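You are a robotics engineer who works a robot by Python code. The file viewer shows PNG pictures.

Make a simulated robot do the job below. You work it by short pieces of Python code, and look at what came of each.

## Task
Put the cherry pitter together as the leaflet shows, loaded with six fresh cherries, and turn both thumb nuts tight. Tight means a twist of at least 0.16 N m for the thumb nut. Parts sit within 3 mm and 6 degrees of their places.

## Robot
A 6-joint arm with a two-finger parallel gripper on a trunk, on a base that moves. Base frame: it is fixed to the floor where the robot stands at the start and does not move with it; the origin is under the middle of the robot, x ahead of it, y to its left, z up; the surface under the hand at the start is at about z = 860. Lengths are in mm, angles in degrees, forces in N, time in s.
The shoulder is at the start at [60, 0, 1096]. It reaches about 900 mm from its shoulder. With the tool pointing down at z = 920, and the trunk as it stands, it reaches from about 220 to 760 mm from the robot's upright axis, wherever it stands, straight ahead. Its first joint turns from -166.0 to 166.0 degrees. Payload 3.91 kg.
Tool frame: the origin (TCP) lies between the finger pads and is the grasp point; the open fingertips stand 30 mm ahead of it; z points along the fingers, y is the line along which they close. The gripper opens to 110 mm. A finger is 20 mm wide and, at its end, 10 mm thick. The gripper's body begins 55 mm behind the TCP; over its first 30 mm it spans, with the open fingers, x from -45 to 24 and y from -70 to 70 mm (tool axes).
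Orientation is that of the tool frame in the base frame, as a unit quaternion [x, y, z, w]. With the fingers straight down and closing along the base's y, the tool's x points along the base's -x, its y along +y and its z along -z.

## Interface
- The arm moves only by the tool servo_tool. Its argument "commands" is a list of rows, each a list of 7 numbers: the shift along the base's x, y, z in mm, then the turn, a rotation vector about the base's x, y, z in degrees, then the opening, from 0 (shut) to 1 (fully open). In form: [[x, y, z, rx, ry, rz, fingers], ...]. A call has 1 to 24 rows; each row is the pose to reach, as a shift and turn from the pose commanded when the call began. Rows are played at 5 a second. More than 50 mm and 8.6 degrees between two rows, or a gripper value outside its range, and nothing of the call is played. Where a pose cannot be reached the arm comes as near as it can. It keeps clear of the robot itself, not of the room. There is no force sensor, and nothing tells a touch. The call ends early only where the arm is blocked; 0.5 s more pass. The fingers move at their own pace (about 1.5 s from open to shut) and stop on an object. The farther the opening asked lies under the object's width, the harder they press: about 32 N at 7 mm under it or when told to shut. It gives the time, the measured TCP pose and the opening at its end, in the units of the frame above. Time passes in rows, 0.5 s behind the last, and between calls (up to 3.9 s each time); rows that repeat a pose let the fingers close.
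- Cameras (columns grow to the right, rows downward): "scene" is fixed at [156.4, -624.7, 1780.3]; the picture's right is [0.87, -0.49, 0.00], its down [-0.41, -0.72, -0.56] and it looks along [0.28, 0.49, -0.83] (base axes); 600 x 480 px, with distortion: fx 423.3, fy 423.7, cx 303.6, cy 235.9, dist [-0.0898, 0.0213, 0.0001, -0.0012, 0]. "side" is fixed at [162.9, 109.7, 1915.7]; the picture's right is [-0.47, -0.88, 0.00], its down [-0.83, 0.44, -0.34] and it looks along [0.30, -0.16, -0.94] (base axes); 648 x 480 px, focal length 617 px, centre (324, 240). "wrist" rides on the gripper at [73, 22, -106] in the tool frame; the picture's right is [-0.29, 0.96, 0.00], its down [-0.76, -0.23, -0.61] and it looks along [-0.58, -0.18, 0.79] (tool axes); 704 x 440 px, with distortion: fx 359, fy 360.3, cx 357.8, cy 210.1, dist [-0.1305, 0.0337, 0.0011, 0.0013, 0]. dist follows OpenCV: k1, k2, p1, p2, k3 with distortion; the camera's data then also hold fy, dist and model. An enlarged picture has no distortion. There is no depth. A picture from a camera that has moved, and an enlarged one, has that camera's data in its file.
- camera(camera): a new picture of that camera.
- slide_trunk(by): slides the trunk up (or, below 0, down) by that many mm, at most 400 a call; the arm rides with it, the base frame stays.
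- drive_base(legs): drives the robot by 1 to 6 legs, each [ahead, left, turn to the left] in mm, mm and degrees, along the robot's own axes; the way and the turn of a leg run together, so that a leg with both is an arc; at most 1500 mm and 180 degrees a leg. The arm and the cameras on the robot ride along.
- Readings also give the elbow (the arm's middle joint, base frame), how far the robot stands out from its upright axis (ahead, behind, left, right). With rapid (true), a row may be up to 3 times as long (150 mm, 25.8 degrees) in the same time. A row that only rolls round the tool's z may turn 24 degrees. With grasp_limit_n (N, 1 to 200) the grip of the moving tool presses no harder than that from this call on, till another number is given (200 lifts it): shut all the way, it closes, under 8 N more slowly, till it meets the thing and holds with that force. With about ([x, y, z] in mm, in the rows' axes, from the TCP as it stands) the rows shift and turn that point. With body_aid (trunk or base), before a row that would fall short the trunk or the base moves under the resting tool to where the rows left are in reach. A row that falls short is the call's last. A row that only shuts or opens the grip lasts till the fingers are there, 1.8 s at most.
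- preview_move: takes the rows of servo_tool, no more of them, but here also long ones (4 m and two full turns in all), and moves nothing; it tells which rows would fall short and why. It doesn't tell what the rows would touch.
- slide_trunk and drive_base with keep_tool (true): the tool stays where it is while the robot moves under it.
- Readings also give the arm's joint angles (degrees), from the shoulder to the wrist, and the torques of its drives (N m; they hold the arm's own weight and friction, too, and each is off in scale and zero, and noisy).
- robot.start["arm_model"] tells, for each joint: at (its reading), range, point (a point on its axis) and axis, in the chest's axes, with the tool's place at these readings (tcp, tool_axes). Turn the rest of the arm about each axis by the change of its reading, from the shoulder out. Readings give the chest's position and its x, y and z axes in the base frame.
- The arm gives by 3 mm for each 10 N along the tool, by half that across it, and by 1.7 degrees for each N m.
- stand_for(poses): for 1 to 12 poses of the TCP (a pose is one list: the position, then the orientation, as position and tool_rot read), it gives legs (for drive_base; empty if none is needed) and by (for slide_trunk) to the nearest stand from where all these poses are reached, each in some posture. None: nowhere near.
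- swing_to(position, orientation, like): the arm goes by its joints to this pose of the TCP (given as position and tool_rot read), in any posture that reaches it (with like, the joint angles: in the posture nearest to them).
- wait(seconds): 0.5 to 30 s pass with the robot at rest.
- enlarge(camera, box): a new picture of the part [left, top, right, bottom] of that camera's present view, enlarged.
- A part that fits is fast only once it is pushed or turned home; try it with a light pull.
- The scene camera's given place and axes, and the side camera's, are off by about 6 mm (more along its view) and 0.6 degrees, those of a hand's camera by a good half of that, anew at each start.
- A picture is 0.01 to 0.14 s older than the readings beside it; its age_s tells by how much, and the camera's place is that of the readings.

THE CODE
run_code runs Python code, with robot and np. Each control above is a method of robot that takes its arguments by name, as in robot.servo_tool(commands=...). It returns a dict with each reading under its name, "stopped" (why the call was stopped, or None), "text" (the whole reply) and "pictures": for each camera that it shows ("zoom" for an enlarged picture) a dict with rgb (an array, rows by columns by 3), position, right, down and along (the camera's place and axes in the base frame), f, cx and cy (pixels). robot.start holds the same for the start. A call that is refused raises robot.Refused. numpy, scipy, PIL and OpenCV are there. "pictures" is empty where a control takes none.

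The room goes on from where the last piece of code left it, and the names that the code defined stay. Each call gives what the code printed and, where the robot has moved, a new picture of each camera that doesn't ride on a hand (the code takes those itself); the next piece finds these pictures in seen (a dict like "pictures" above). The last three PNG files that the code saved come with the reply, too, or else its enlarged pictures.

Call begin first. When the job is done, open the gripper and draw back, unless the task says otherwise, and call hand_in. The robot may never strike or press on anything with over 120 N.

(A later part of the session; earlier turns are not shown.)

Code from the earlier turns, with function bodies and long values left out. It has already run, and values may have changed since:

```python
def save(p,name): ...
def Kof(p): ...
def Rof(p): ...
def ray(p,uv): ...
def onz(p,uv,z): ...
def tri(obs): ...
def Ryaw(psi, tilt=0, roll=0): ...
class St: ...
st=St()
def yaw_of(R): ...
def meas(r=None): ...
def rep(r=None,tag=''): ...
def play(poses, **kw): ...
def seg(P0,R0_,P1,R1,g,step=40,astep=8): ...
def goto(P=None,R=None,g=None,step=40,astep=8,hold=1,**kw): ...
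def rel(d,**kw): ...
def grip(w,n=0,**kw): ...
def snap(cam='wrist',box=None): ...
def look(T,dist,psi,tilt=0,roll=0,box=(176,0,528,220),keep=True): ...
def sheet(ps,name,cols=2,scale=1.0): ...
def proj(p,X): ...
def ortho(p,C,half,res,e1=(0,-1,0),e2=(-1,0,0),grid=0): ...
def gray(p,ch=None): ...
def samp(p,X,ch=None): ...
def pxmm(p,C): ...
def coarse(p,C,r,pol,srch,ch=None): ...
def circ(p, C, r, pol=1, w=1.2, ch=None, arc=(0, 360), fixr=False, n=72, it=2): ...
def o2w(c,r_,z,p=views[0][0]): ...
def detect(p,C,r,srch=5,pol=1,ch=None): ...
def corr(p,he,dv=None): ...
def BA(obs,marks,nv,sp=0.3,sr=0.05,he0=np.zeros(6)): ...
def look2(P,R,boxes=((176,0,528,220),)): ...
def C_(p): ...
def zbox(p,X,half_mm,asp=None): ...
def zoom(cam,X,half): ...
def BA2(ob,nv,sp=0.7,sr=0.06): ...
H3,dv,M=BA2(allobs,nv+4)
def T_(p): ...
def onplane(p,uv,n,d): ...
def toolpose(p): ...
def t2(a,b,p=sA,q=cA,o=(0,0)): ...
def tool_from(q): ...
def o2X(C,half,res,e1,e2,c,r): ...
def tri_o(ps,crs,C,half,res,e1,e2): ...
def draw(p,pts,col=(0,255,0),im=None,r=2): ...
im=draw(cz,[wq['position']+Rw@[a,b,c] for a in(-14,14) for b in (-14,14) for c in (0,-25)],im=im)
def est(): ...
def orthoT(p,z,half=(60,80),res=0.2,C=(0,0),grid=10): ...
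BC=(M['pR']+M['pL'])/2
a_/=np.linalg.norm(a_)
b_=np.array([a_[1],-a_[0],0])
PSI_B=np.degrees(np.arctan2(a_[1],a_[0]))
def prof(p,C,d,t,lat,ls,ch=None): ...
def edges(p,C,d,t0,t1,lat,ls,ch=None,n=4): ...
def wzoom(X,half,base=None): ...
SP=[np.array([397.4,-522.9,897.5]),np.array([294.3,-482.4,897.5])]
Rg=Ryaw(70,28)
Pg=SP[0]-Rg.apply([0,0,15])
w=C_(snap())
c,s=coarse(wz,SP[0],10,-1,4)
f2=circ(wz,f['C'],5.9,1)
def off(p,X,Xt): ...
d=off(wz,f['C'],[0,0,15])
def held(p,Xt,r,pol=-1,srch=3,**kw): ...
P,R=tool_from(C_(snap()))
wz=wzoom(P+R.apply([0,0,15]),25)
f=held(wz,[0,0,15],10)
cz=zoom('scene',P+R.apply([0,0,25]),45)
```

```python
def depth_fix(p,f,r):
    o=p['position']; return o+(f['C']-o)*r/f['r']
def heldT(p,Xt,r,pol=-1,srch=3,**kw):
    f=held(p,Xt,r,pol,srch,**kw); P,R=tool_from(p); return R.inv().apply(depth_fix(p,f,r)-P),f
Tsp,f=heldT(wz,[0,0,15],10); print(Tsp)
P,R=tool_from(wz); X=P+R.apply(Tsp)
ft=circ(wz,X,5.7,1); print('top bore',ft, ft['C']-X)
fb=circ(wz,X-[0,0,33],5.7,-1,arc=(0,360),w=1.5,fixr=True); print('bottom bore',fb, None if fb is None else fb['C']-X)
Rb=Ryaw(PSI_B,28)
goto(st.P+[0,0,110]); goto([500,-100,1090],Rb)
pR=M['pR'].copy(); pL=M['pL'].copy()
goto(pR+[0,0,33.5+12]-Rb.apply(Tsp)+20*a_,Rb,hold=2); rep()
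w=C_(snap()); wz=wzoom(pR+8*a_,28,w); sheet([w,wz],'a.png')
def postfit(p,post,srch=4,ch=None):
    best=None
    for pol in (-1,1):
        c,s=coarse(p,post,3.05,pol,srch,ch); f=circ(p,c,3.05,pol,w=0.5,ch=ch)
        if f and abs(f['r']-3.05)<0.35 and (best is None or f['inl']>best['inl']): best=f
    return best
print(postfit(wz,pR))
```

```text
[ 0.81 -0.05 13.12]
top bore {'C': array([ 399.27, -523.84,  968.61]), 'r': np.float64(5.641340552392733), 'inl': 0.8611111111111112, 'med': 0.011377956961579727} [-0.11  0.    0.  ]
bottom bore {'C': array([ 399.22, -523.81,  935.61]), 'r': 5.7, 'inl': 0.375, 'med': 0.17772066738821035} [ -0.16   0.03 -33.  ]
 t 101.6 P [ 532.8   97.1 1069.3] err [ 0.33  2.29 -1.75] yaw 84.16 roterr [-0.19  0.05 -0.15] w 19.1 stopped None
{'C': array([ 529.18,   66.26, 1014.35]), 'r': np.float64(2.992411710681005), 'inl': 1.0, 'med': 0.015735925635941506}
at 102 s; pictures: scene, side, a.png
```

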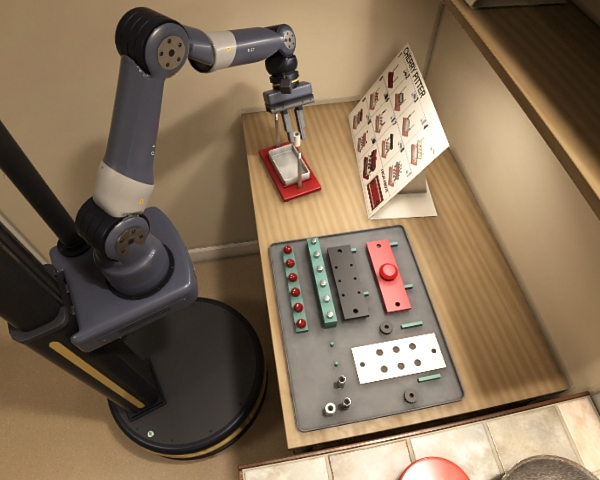

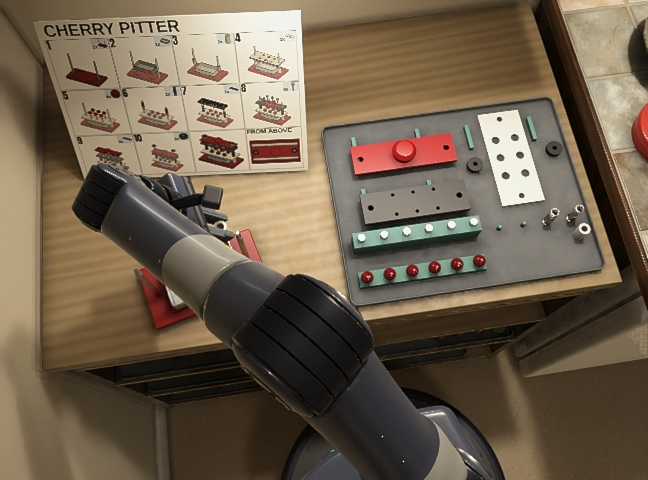

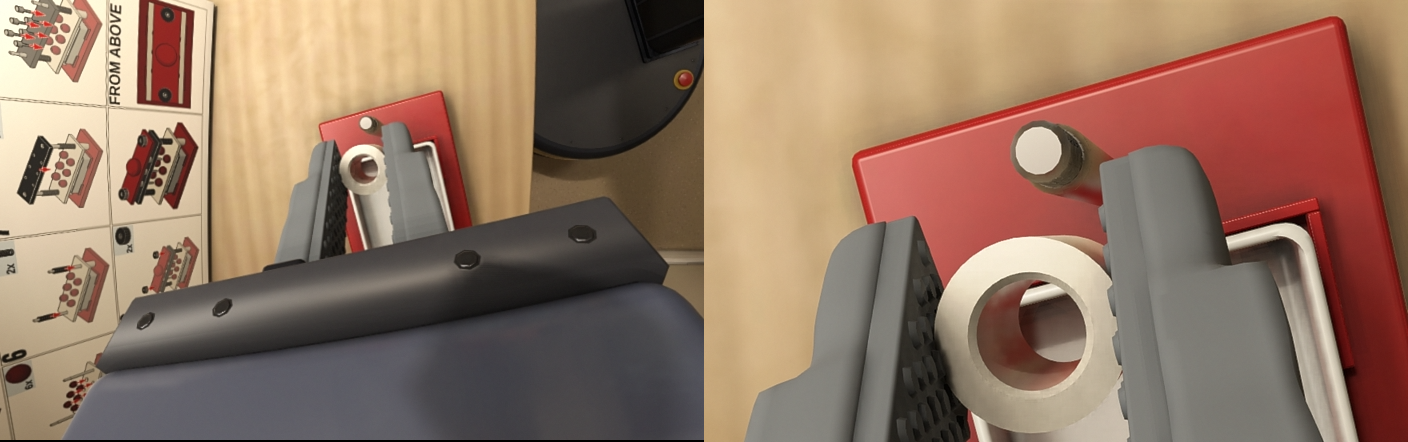

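```python
def relerr(post,Xt,half=28):
    w=C_(snap()); wz=wzoom(post,half,w); f=postfit(wz,post); P,R=tool_from(wz)
    return f['C']-(P+R.apply(Xt)),wz,f
e0,_,_=relerr(pR,Tsp); P0=st.P.copy()
for d in [(0.5,0),(0.5,0),(0.5,0),(0.5,0),(-0.5,0),(-0.5,0),(-0.5,0),(-0.5,0),(0,.5),(0,.5),(0,.5),(0,.5),(0,-.5),(0,-.5),(0,-.5),(0,-.5)]:
    rel([d[0],d[1],0],hold=1); e,wz,f=relerr(pR,Tsp); print(st.P-P0,e0-e,round(f['r'],3),meas()[0]-st.P)
```

```text
[0.5 0.  0. ] [ 0.45 -0.03  0.41] 2.991 [ 0.33  2.19 -1.35]
[1. 0. 0.] [ 0.48 -0.05  0.3 ] 2.994 [-0.17  2.19 -1.45]
[1.5 0.  0. ] [0.87 0.03 1.88] 3.011 [ 0.03  2.09 -2.15]
[2. 0. 0.] [ 1.95  0.46 -0.79] 2.977 [ 1.03  1.79 -1.55]
[1.5 0.  0. ] [ 1.57  0.72 -0.59] 2.978 [ 1.03  2.19 -1.35]
[1. 0. 0.] [0.19 0.59 1.22] 3.001 [ 0.03  1.29 -1.45]
[0.5 0.  0. ] [0.31 0.6  1.22] 2.998 [ 0.63  1.29 -1.35]
[0. 0. 0.] [0.32 0.61 1.22] 2.999 [ 1.13  1.29 -1.35]
[0.  0.5 0. ] [-0.75  0.93  2.1 ] 3.009 [ 0.33  2.49 -1.55]
[0. 1. 0.] [-0.69  0.93  2.  ] 3.006 [ 0.33  1.99 -1.65]
[0.  1.5 0. ] [-0.79  1.63  1.58] 3.01 [ 0.43  1.79 -1.95]
[0. 2. 0.] [-0.97  2.14  1.71] 3.0 [-0.77  0.99 -1.05]
[0.  1.5 0. ] [-0.75  2.07  1.6 ] 3.002 [-0.67  1.49 -1.05]
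[0. 1. 0.] [-0.83  1.24  2.07] 3.004 [-0.97  1.29 -0.35]
[0.  0.5 0. ] [-0.86  1.33  2.17] 3.005 [-0.97  1.89 -0.35]
[0. 0. 0.] [-0.84  1.33  2.07] 3.004 [-0.97  2.39 -0.35]
at 110 s; pictures: scene, side, 214_zoom.png, 217_zoom.png, 220_zoom.png
```

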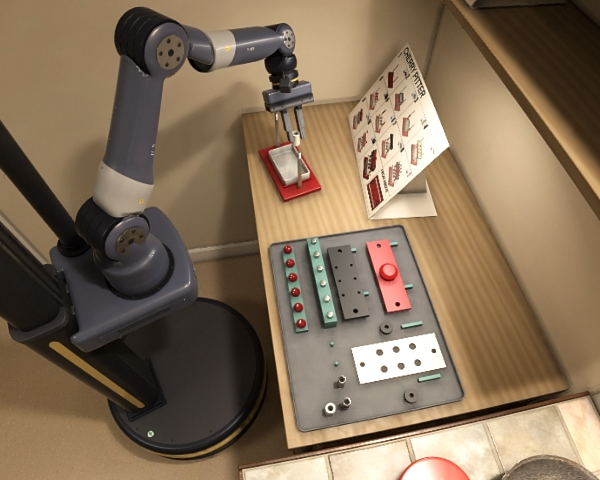

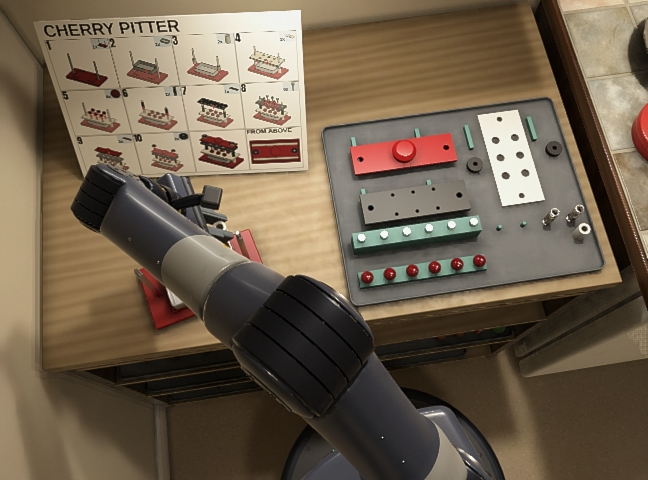

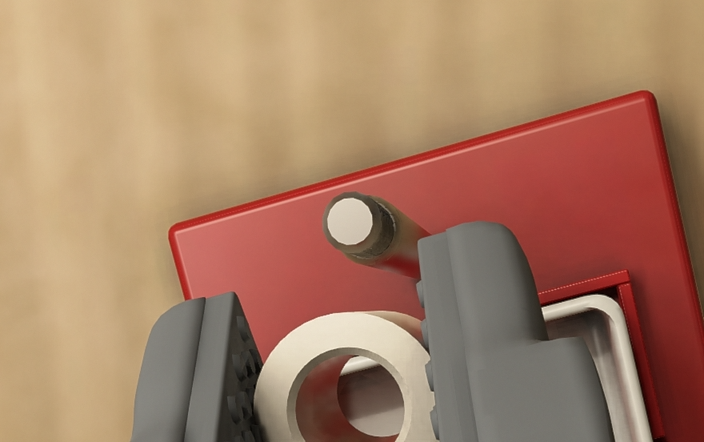

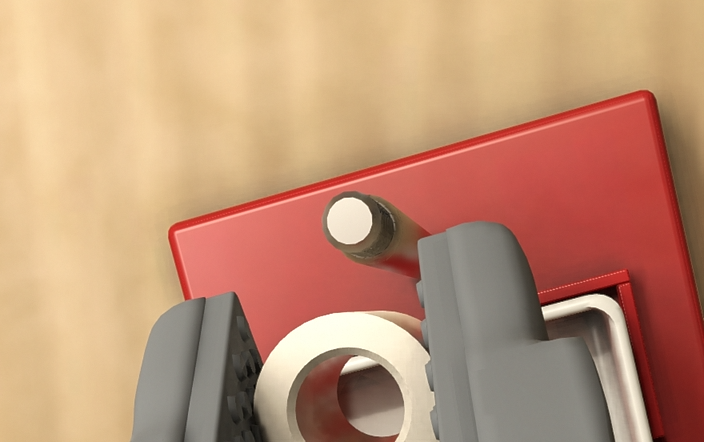

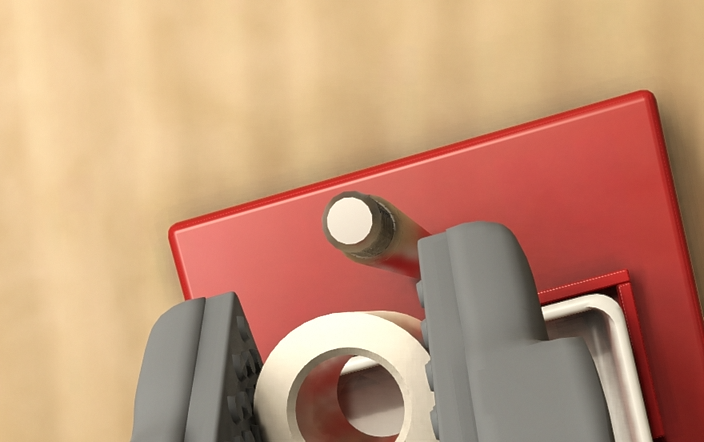

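```python
e,wz,f=relerr(pR,Tsp); print(e)
rel([e[0],e[1],0],step=10); rel([0,0,e[2]+33.5+4],step=5,hold=2)
w=C_(snap()); wz=wzoom(pR,16,w); P,R=tool_from(wz)
def postfit(p,post,srch=3,ch=None,mininl=0.4):
    best=None
    for pol in (-1,1):
        c,s=coarse(p,post,3.0,pol,srch,ch); f=circ(p,c,3.0,pol,w=0.4,ch=ch,fixr=True)
        if f and (best is None or f['inl']>best['inl']): best=f
    return best if best and best['inl']>mininl else None
f=postfit(wz,pR); print(f, f['C']-(P+R.apply(Tsp)))
def ring(C,r,n=36): 
    a=np.linspace(0,2*np.pi,n,endpoint=False); return np.array(C)+r*np.stack([np.cos(a),np.sin(a),0*a],1)
im=draw(wz,ring(f['C'],3.0),r=1); im=draw(wz,ring(P+R.apply(Tsp),10),(255,0,0),im,1)
sheet([im,zoom('scene',pR+[0,0,15],45)],'a.png')
```

```text
[ -2.48 -22.37 -44.75]
Traceback (most recent call last):
  File "code33", line 11, in <module>
    f=postfit(wz,pR); print(f, f['C']-(P+R.apply(Tsp)))
                               ~^^^^^
TypeError: 'NoneType' object is not subscriptable
at 112 s; pictures: scene, side, 223_zoom.png, 227_zoom.png
```

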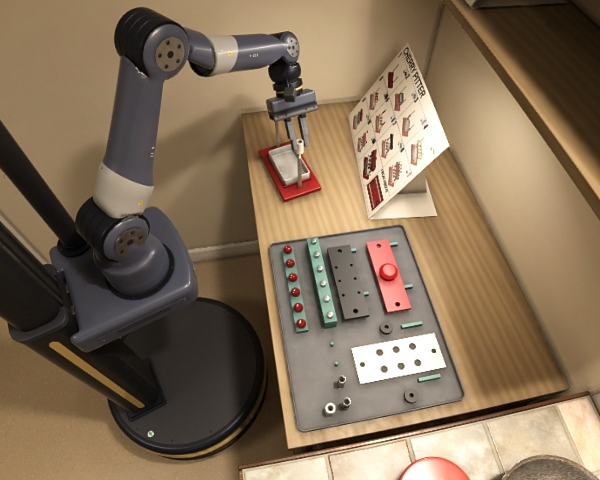

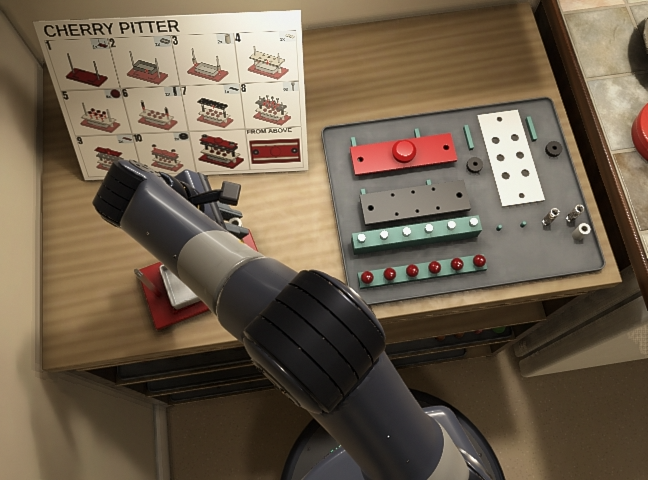

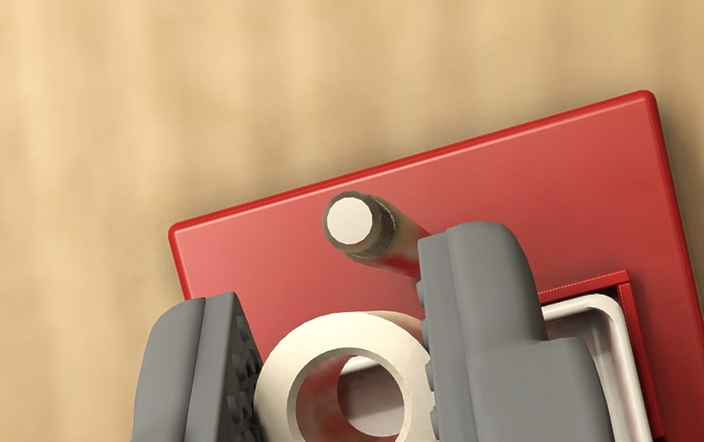

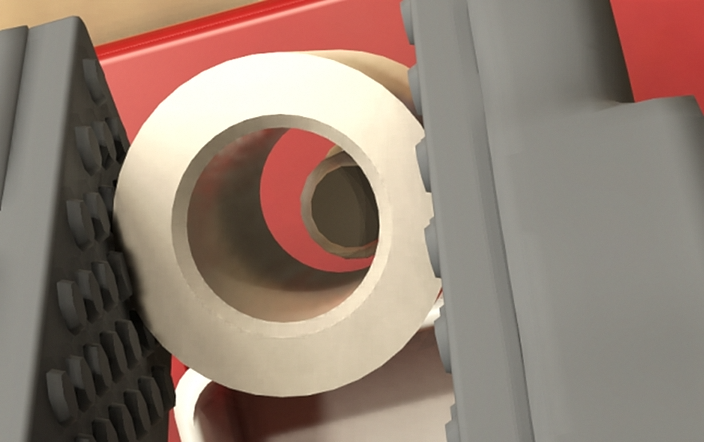

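```python
def coarse2(p,C,r,pol,srch,ch=None,frac=0.6,res=0.15,dl=None,arc=(0,360)):
    ang=np.radians(np.linspace(*arc,48,endpoint=False)); d=np.stack([np.cos(ang),np.sin(ang),0*ang],1)
    a=np.arange(-srch,srch+1e-6,res); G=np.array(C,float)+np.stack(np.meshgrid(a,a,[0],indexing='ij'),-1).reshape(-1,3)
    dl=dl or max(0.25,1.5/pxmm(p,C))
    i=samp(p,G[:,None]+d*(r-dl),ch);o=samp(p,G[:,None]+d*(r+dl),ch)
    s=(o-i)/(o+i+20); s=np.abs(s) if pol==0 else pol*s
    s=np.clip(np.nan_to_num(s,nan=-1),-1,0.12); s=np.sort(s,1)[:,int(48*(1-frac)):].mean(1)
    k=np.argmax(s); return G[k],s[k]
def postfit(p,post,srch=3,ch=None,mininl=0.4):
    best=None
    for pol in (-1,1):
        c,s=coarse2(p,post,3.0,pol,srch,ch); f=circ(p,c,3.0,pol,w=0.3,ch=ch,fixr=True)
        if f and (best is None or f['inl']>best['inl']): best=f
    return best if best and best['inl']>mininl else None
def ring(C,r,n=36): 
    a=np.linspace(0,2*np.pi,n,endpoint=False); return np.array(C)+r*np.stack([np.cos(a),np.sin(a),0*a],1)
f=postfit(wz,pR); print(f); print('manual',onz(wz,(353,208),pR[2])-(P+R.apply(Tsp)))
if f: print(f['C']-(P+R.apply(Tsp)))
im=draw(wz,ring(f['C'],3.0),r=1); im=draw(wz,ring(P+R.apply(Tsp),10),(255,0,0),im,1); im=draw(wz,ring(P+R.apply(Tsp)-[0,0,33],5.65),(0,0,255),im,1)
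sheet([im,zoom('scene',pR+[0,0,15],45)],'a.png')
```

```text
{'C': array([ 529.43,   66.89, 1014.35]), 'r': 3.0, 'inl': 0.6388888888888888, 'med': 0.022348036262910487}
manual [ -0.18   1.45 -37.76]
[ -0.12   1.28 -37.76]
at 112 s; pictures: a.png
```

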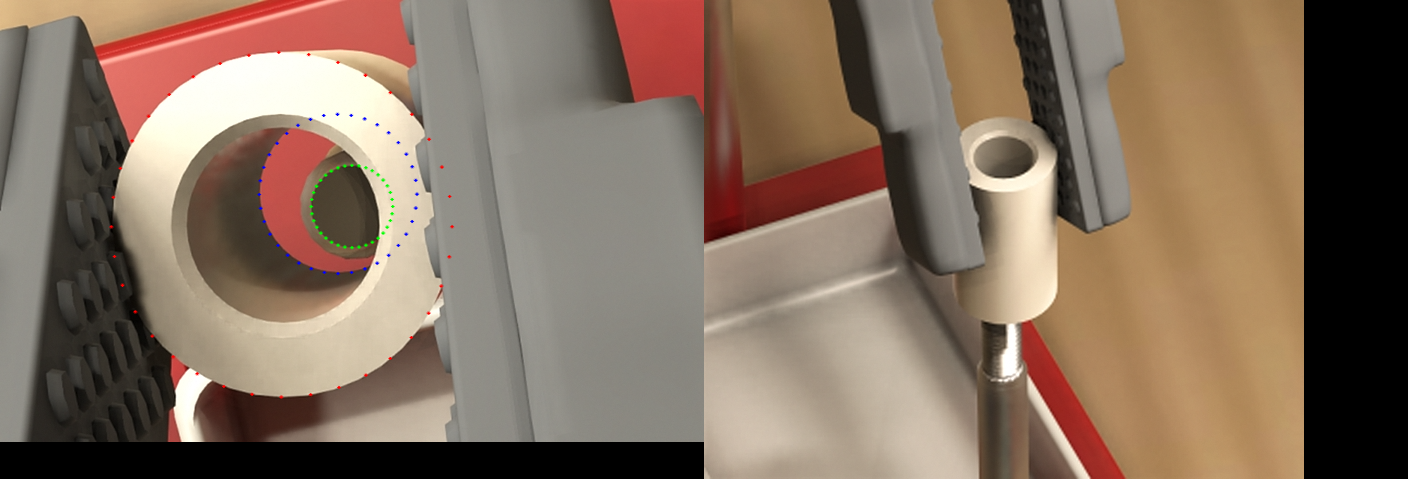

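```python
def posterr(post,Xt,half=16):
    w=C_(snap()); wz=wzoom(post,half,w); P,R=tool_from(wz); X=P+R.apply(Xt)
    f=postfit(wz,np.r_[(X[:2]+post[:2])/2,post[2]])
    st.wz=wz
    return None if f is None else f['C']-X
def align(ef,tol=0.4,n=5,gain=0.8,mx=4):
    for k in range(n):
        e=ef()
        print('  e',e)
        if e is None: raise RuntimeError('no fit')
        if np.linalg.norm(e[:2])<tol: break
        if np.linalg.norm(e[:2])>mx: raise RuntimeError('large error')
        if k<n-1: rel([gain*e[0],gain*e[1],0])
    return e
ef=lambda: posterr(pR,Tsp)
e=align(ef)
rel([0,0,-14],step=4); e=align(ef,0.45)
rel([0,0,-18],step=4); e=align(ef,0.5)
rel([0,0,-20],step=5); e=align(ef,0.6)
sheet([st.wz,zoom('scene',pR+[0,0,0],60)],'a.png')
```

```text
e [ -0.12   1.28 -37.76]
  e [ -0.11  -0.25 -38.77]
  e None
Traceback (most recent call last):
  File "code35", line 18, in <module>
    rel([0,0,-14],step=4); e=align(ef,0.45)
                             ~~~~~^^^^^^^^^
  File "code35", line 11, in align
    if e is None: raise RuntimeError('no fit')
                  ^^^^^^^^^^^^^^^^^^^^^^^^^^^^
RuntimeError: no fit
at 114 s; pictures: scene, side, 231_zoom.png, 234_zoom.png, 237_zoom.png
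```

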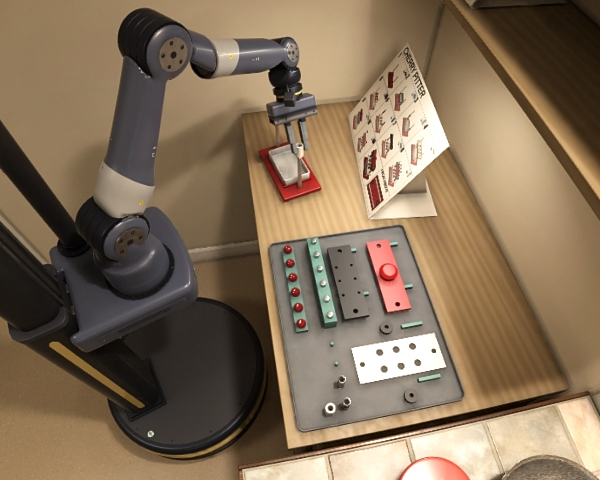

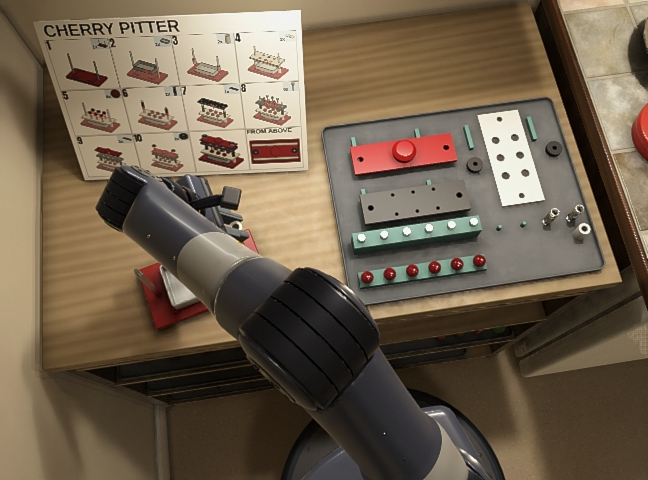

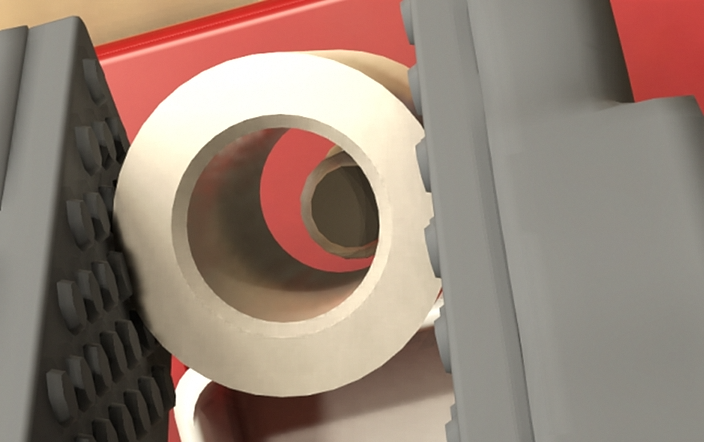

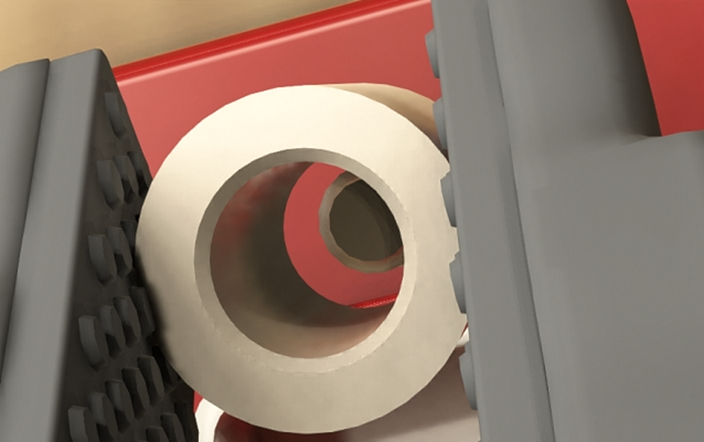

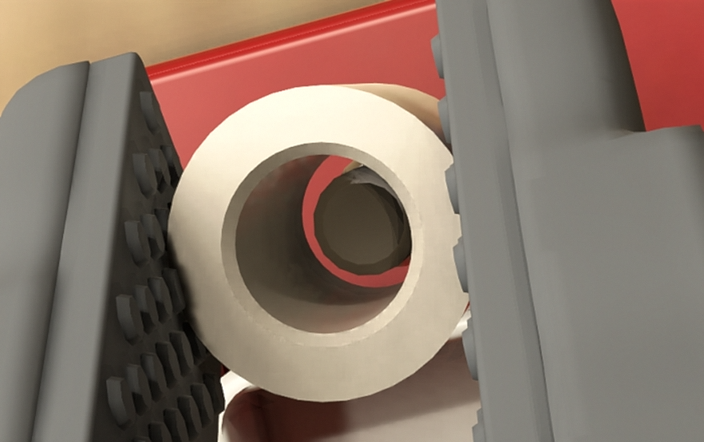

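```python
def postfit(p,post,srch=3,ch=None,mininl=0.4):
    best=None
    for r,dz,pol,c_ in ((3.0,0,-1,ch),(3.0,0,1,ch),(4.0,-1,1,0),(4.0,-1,-1,0)):
        c,s=coarse2(p,post+[0,0,dz],r,pol,srch,c_); f=circ(p,c,r,pol,w=0.3,ch=c_,fixr=True)
        if f:
            f['C'][2]=post[2]; f['score']=f['inl']-(0.15 if r>3.5 else 0)
            if best is None or f['score']>best['score']: best=f
    st.f=best
    return best if best and best['inl']>mininl else None
print(ef(),st.f)
rel([0,0,-12],step=4); print(ef(),st.f); a1=st.wz
rel([0,0,-16],step=4); print(ef(),st.f)
sheet([a1,st.wz,zoom('scene',pR+[0,0,0],60)],'a.png')
```

```text
[ -0.33   0.13 -23.95] {'C': array([ 528.77,   68.18, 1014.35]), 'r': 4.0, 'inl': 0.5833333333333334, 'med': 0.04010912330735872, 'score': 0.43333333333333335}
[  0.76   0.12 -10.35] {'C': array([ 529.18,   67.37, 1014.35]), 'r': 3.0, 'inl': 0.6805555555555556, 'med': 0.03921497700960841, 'score': 0.6805555555555556}
[-0.28  0.25  6.74] {'C': array([ 529.59,   67.2 , 1014.35]), 'r': 3.0, 'inl': 0.8472222222222222, 'med': 0.027325592559745537, 'score': 0.8472222222222222}
at 116 s; pictures: scene, side, a.png
```

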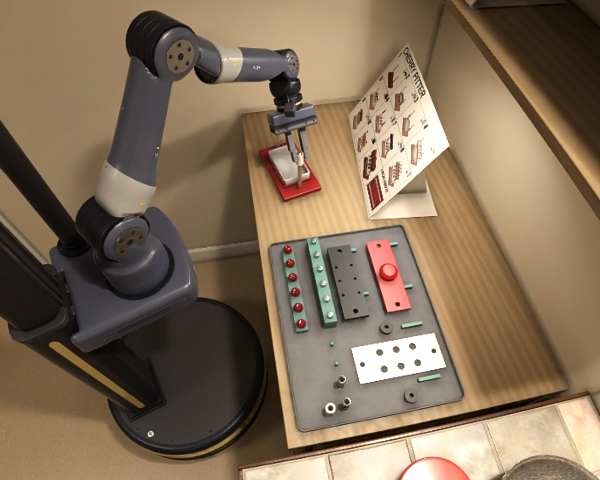

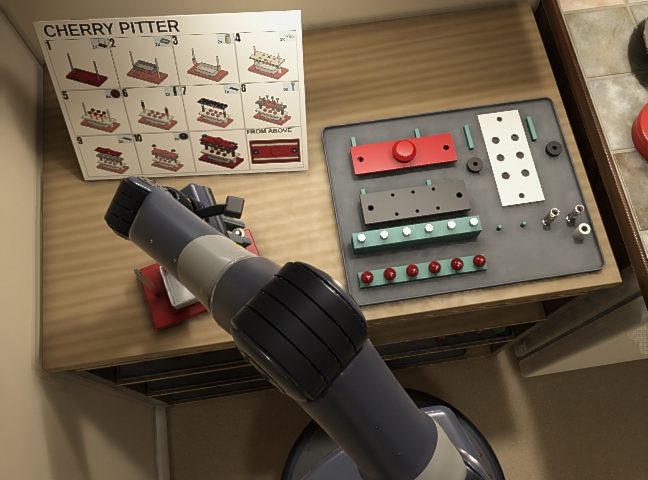

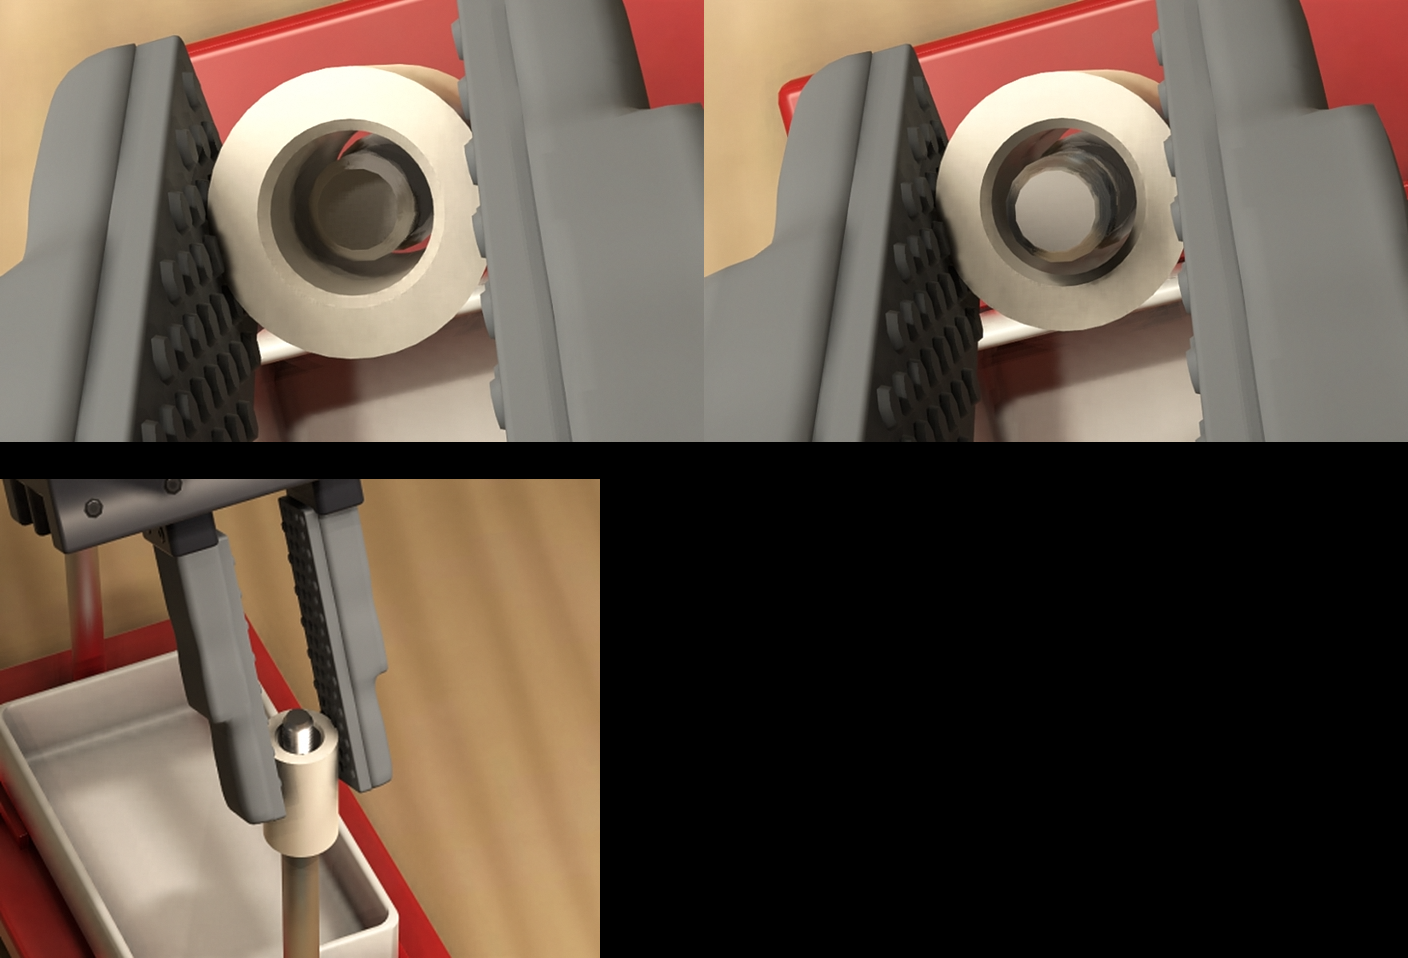

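```python
for dz in (-30,-30):
    rel([0,0,dz],step=6); e=ef(); print(e,st.f and st.f['inl'])
    if e is not None and 0.6<np.linalg.norm(e[:2])<2.5: rel([0.6*e[0],0.6*e[1],0])
a1=zoom('scene',pR+[0,0,-40],80)
rel([0,0,-24],step=6); e=ef(); print(e); print(est()[0]+st.R.apply(Tsp))
sheet([a1,st.wz,zoom('scene',pR+[0,0,-60],90)],'a.png')
```

```text
[-0.44 -0.33 35.75] 1.0
[-0.1   0.84 66.22] 1.0
[ 0.12  0.68 90.12]
[529.41  67.4  924.39]
at 120 s; pictures: scene, side, a.png
```

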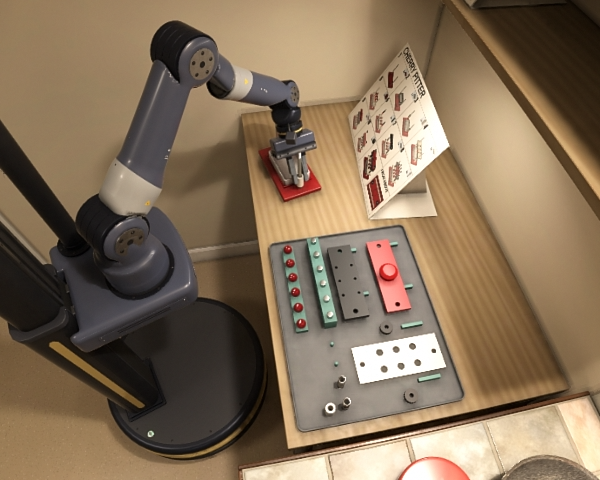

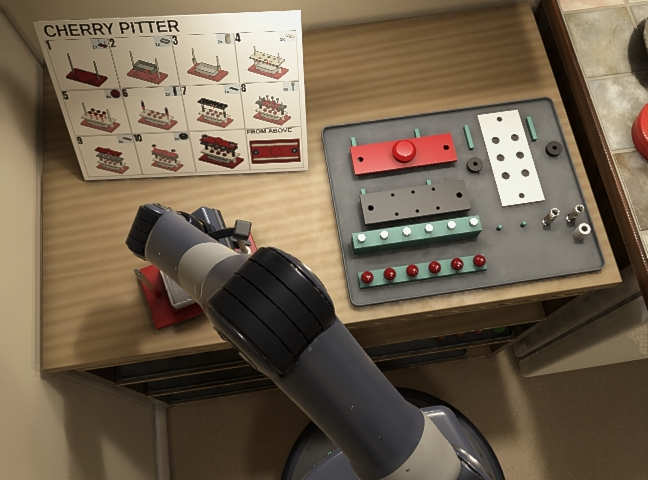

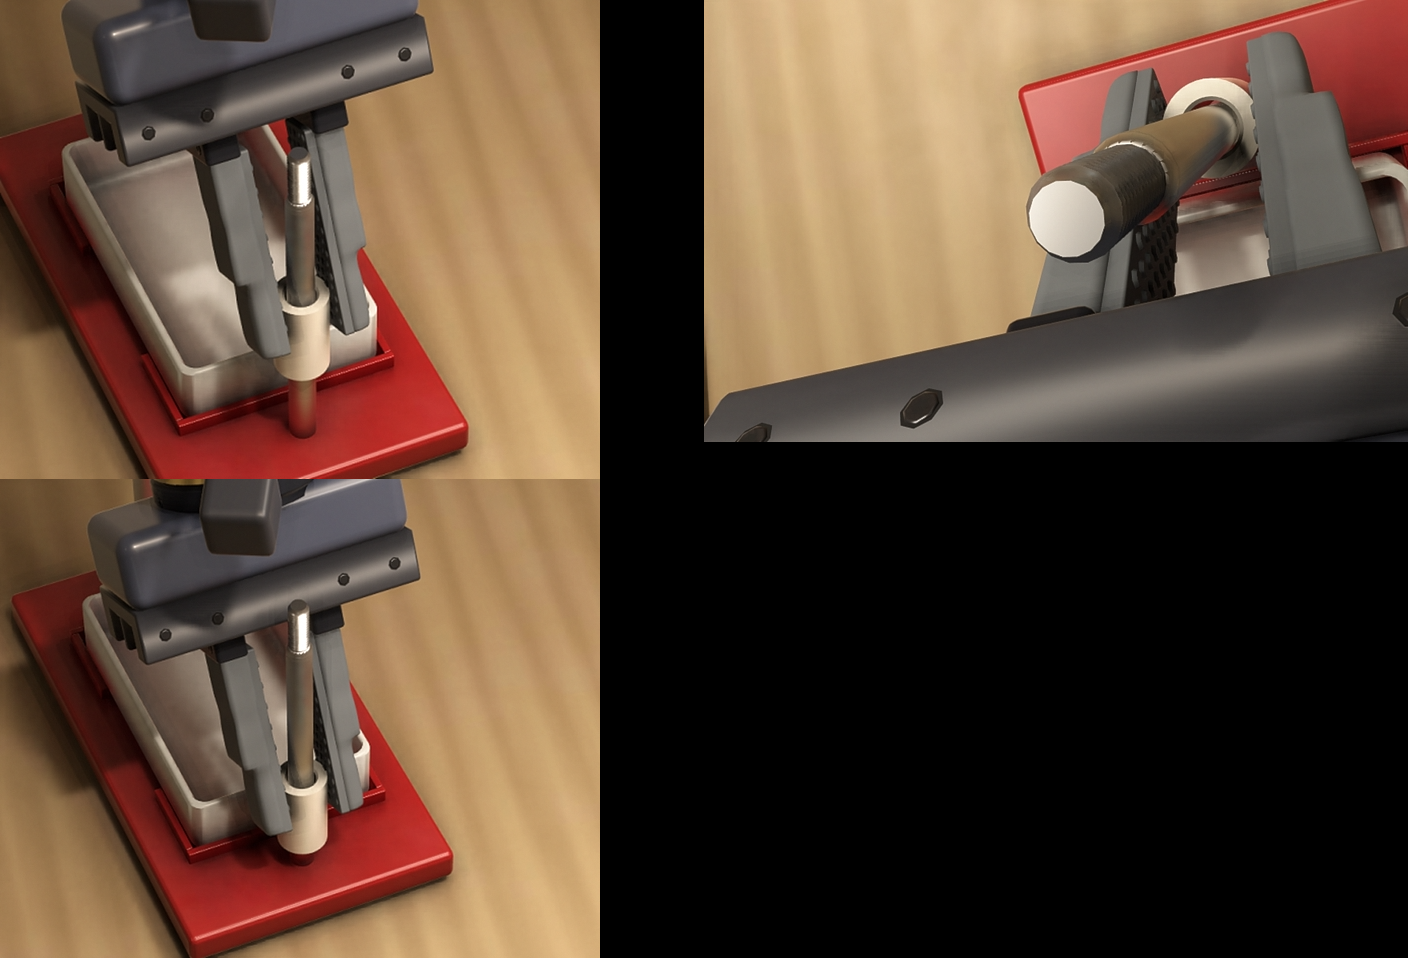

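```python
rel([0,0,-13],step=4); print(est()[0]+st.R.apply(Tsp)); grip(36); 
rel([0,0,60],step=20); rel([0,0,110])
a1=zoom('scene',pR+[0,0,-100],55)
goto([430,-200,1090],Ryaw(30,28),g=40/110)
Rg=Ryaw(-19,28); Pg=SP[1]-Rg.apply([0,0,14])
goto(Pg+[0,0,130],Rg); goto(Pg+[0,0,45],hold=2); rep()
w=C_(snap()); wz=wzoom(SP[1],25,w)
f=circ(wz,coarse(wz,SP[1],10,-1,4)[0],10,-1); print(f); d=off(wz,depth_fix(wz,f,10),[0,0,14]); print(d)
sheet([a1,w,wz],'a.png')
```

```text
[530.39  68.17 911.79]
 t 130.7 P [ 301.  -481.4  954.5] err [ 0.49  3.14 -0.36] yaw -18.74 roterr [0.11 0.25 0.24] w 40.2 stopped None
{'C': array([ 294.27, -482.07,  897.5 ]), 'r': np.float64(10.035617902585829), 'inl': 0.75, 'med': 0.01551475368330113}
[  0.08  -1.9  -43.56]
at 131 s; pictures: scene, side, a.png
```

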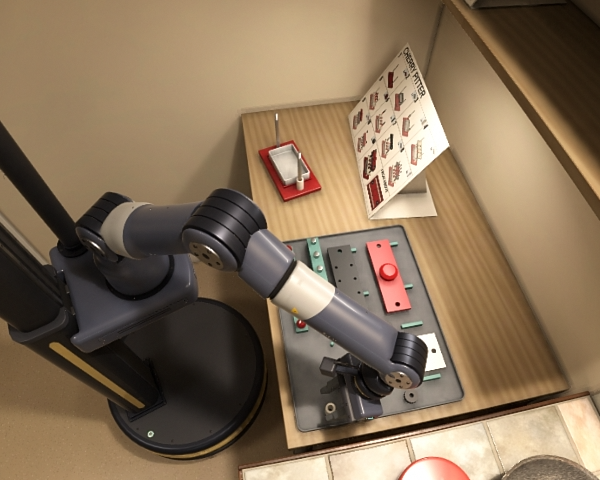

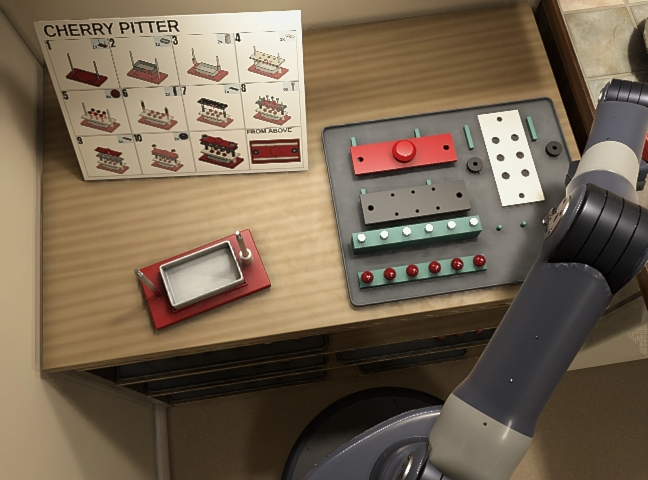

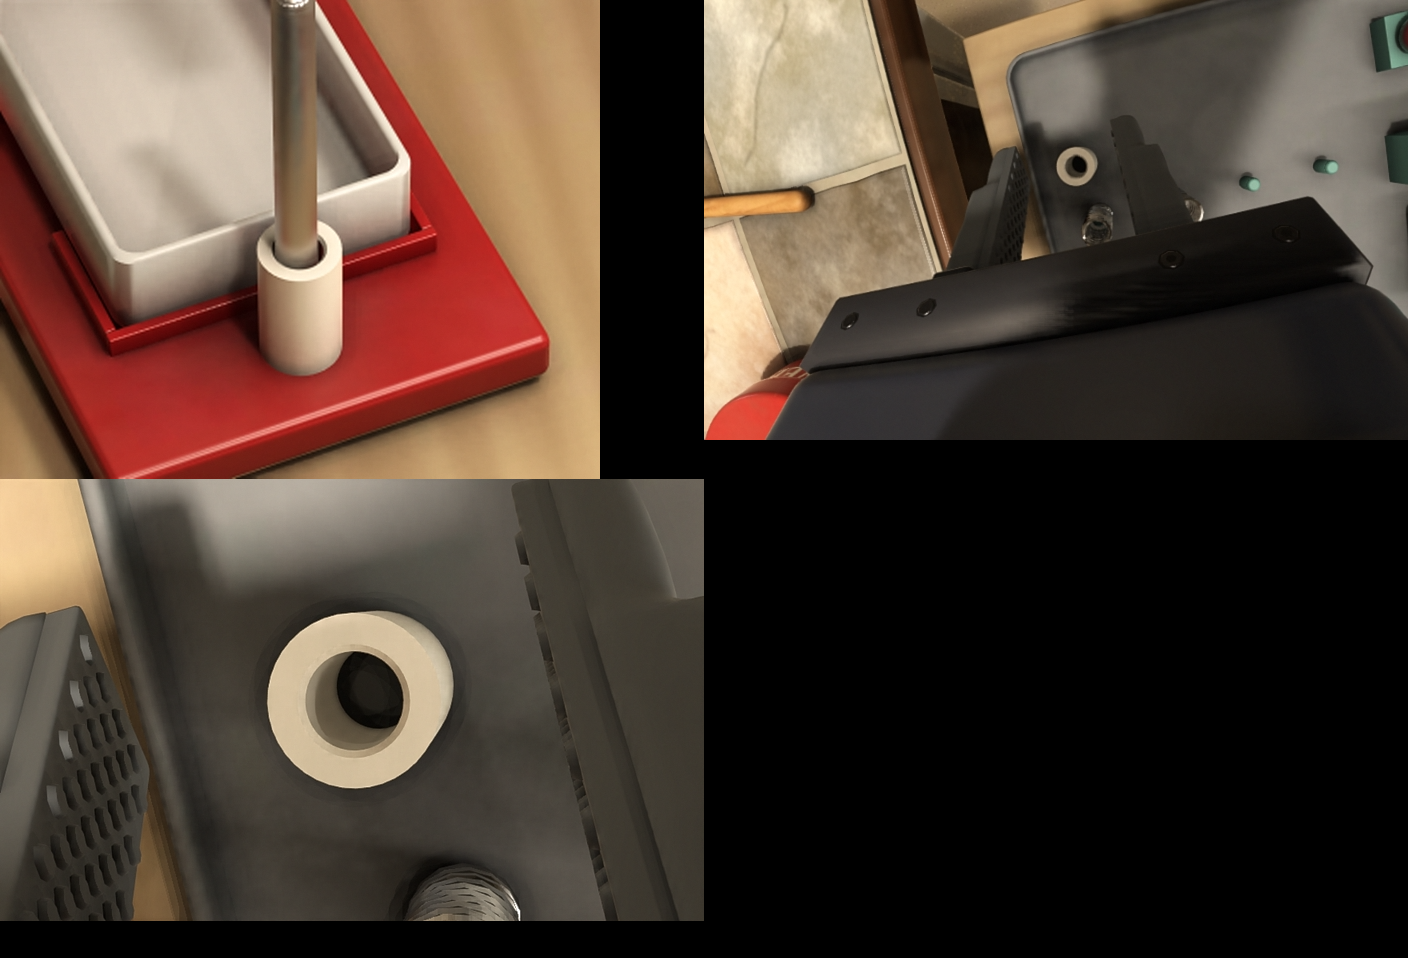

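```python
rel([d[0],d[1],0]); rel([0,0,d[2]],step=12,hold=2)
def sperr():
    wz=wzoom(SP[1],25); f=circ(wz,coarse(wz,SP[1],10,-1,4)[0],10,-1); return off(wz,depth_fix(wz,f,10),[0,0,14])
align(sperr,0.7,3)
grip(0,grasp_limit_n=10); st.last=robot.wait(seconds=0.5); rep()
rel([0,0,10],step=5); rel([0,0,60],step=20,hold=2); rep()
P,R=tool_from(C_(snap())); wz=wzoom(P+R.apply([0,0,14]),22); Tsp,f=heldT(wz,[0,0,14],10); print(Tsp,f)
a1=wz
Rb=Ryaw(PSI_B-180,28)
goto(st.P+[0,0,130]); goto([500,-100,1100],Ryaw(-50,28)); goto(pL+[0,0,33.5+35]-Rb.apply(Tsp),Rb)
goto(pL+[0,0,33.5+6]-Rb.apply(Tsp),Rb,step=10,hold=2); rep(); print(st.last['joint angles'])
ef=lambda: posterr(pL,Tsp)
print(ef(),st.f)
P,R=tool_from(st.wz); im=draw(st.wz,ring(st.f['C'],3.0),r=1); im=draw(st.wz,ring(P+R.apply(Tsp),10),(255,0,0),im,1); im=draw(st.wz,ring(P+R.apply(Tsp)-[0,0,33],5.65),(0,0,255),im,1)
sheet([a1,im],'a.png')
```

```text
e [-0.64  0.5  -0.22]
  e [-0.33  0.74 -0.51]
  e [ 1.11 -0.08  0.07]
 t 136.4 P [ 299.2 -484.2  910.4] err [-0.62  1.24 -0.9 ] yaw -19.04 roterr [ 0.19 -0.1  -0.15] w 19.1 stopped None
 t 138.2 P [ 300.  -481.6  981.7] err [0.18 3.84 0.4 ] yaw -19.05 roterr [ 0.23  0.12 -0.14] w 19.1 stopped None
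[-1.1   0.01 13.91] {'C': array([ 293.59, -480.45,  969.01]), 'r': np.float64(9.969507248831746), 'inl': 0.5972222222222222, 'med': 0.020822428089878997, 'T': array([-0.88,  0.07, 13.53])}
 t 146.8 P [ 544.7  226.  1064.2] err [-0.92  0.25 -2.41] yaw -95.70 roterr [ 0.   -0.22 -0.1 ] w 19.1 stopped None
[-15.3, 36.7, 0.0, 76.3, 30.4, 59.7, 97.1]
[  0.19  -0.72 -38.14] {'C': array([ 545.54,  230.31, 1014.31]), 'r': 3.0, 'inl': 0.5833333333333334, 'med': 0.017039236210670605, 'score': 0.5833333333333334}
at 147 s; pictures: scene, side, a.png
```

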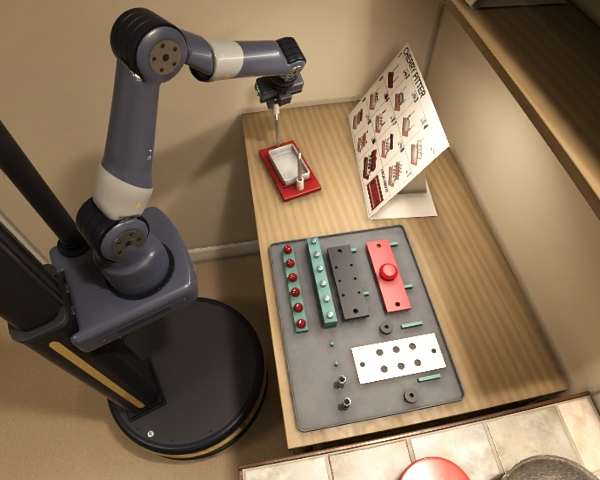

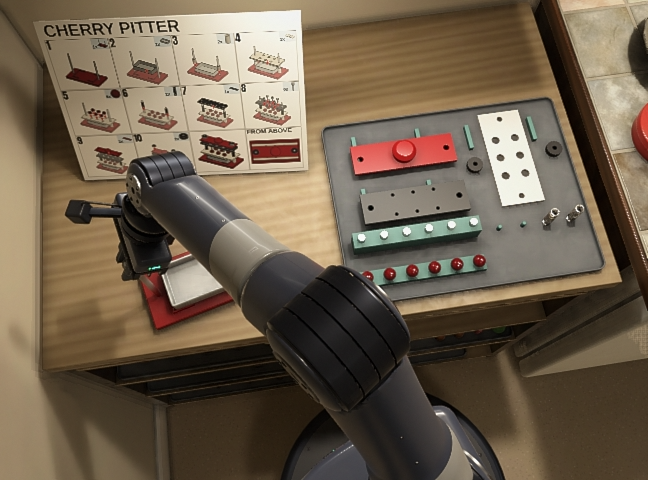

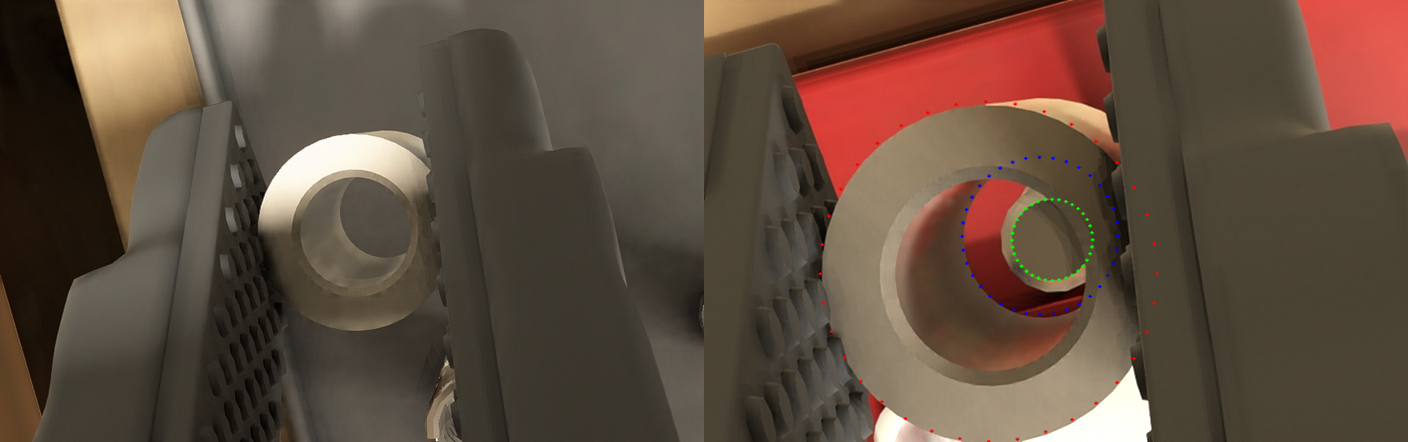

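```python
def nudge(ef,th=0.6,gain=0.6,mx=2.5):
    e=ef(); print('  n',e,st.f and round(st.f['inl'],2))
    if e is not None and th<np.linalg.norm(e[:2])<mx: rel([gain*e[0],gain*e[1],0])
    return e
align(ef,0.45,4)
rel([0,0,-14],step=4); nudge(ef,0.5); a1=st.wz
rel([0,0,-12],step=4); nudge(ef); a2=st.wz
rel([0,0,-18],step=4); e=nudge(ef); a3=st.wz
sheet([a1,a2,a3,zoom('scene',pL+[0,0,0],60)],'a.png')
```

```text
e [  0.2   -0.73 -38.14]
  e [  0.1   -0.63 -38.14]
  e [  0.27   0.31 -39.28]
  n [ -0.32   0.09 -25.56] 0.44
  n [  0.12   0.38 -11.95] 0.47
  n [-0.1  -0.05  5.77] 0.54
at 151 s; pictures: scene, side, a.png
```

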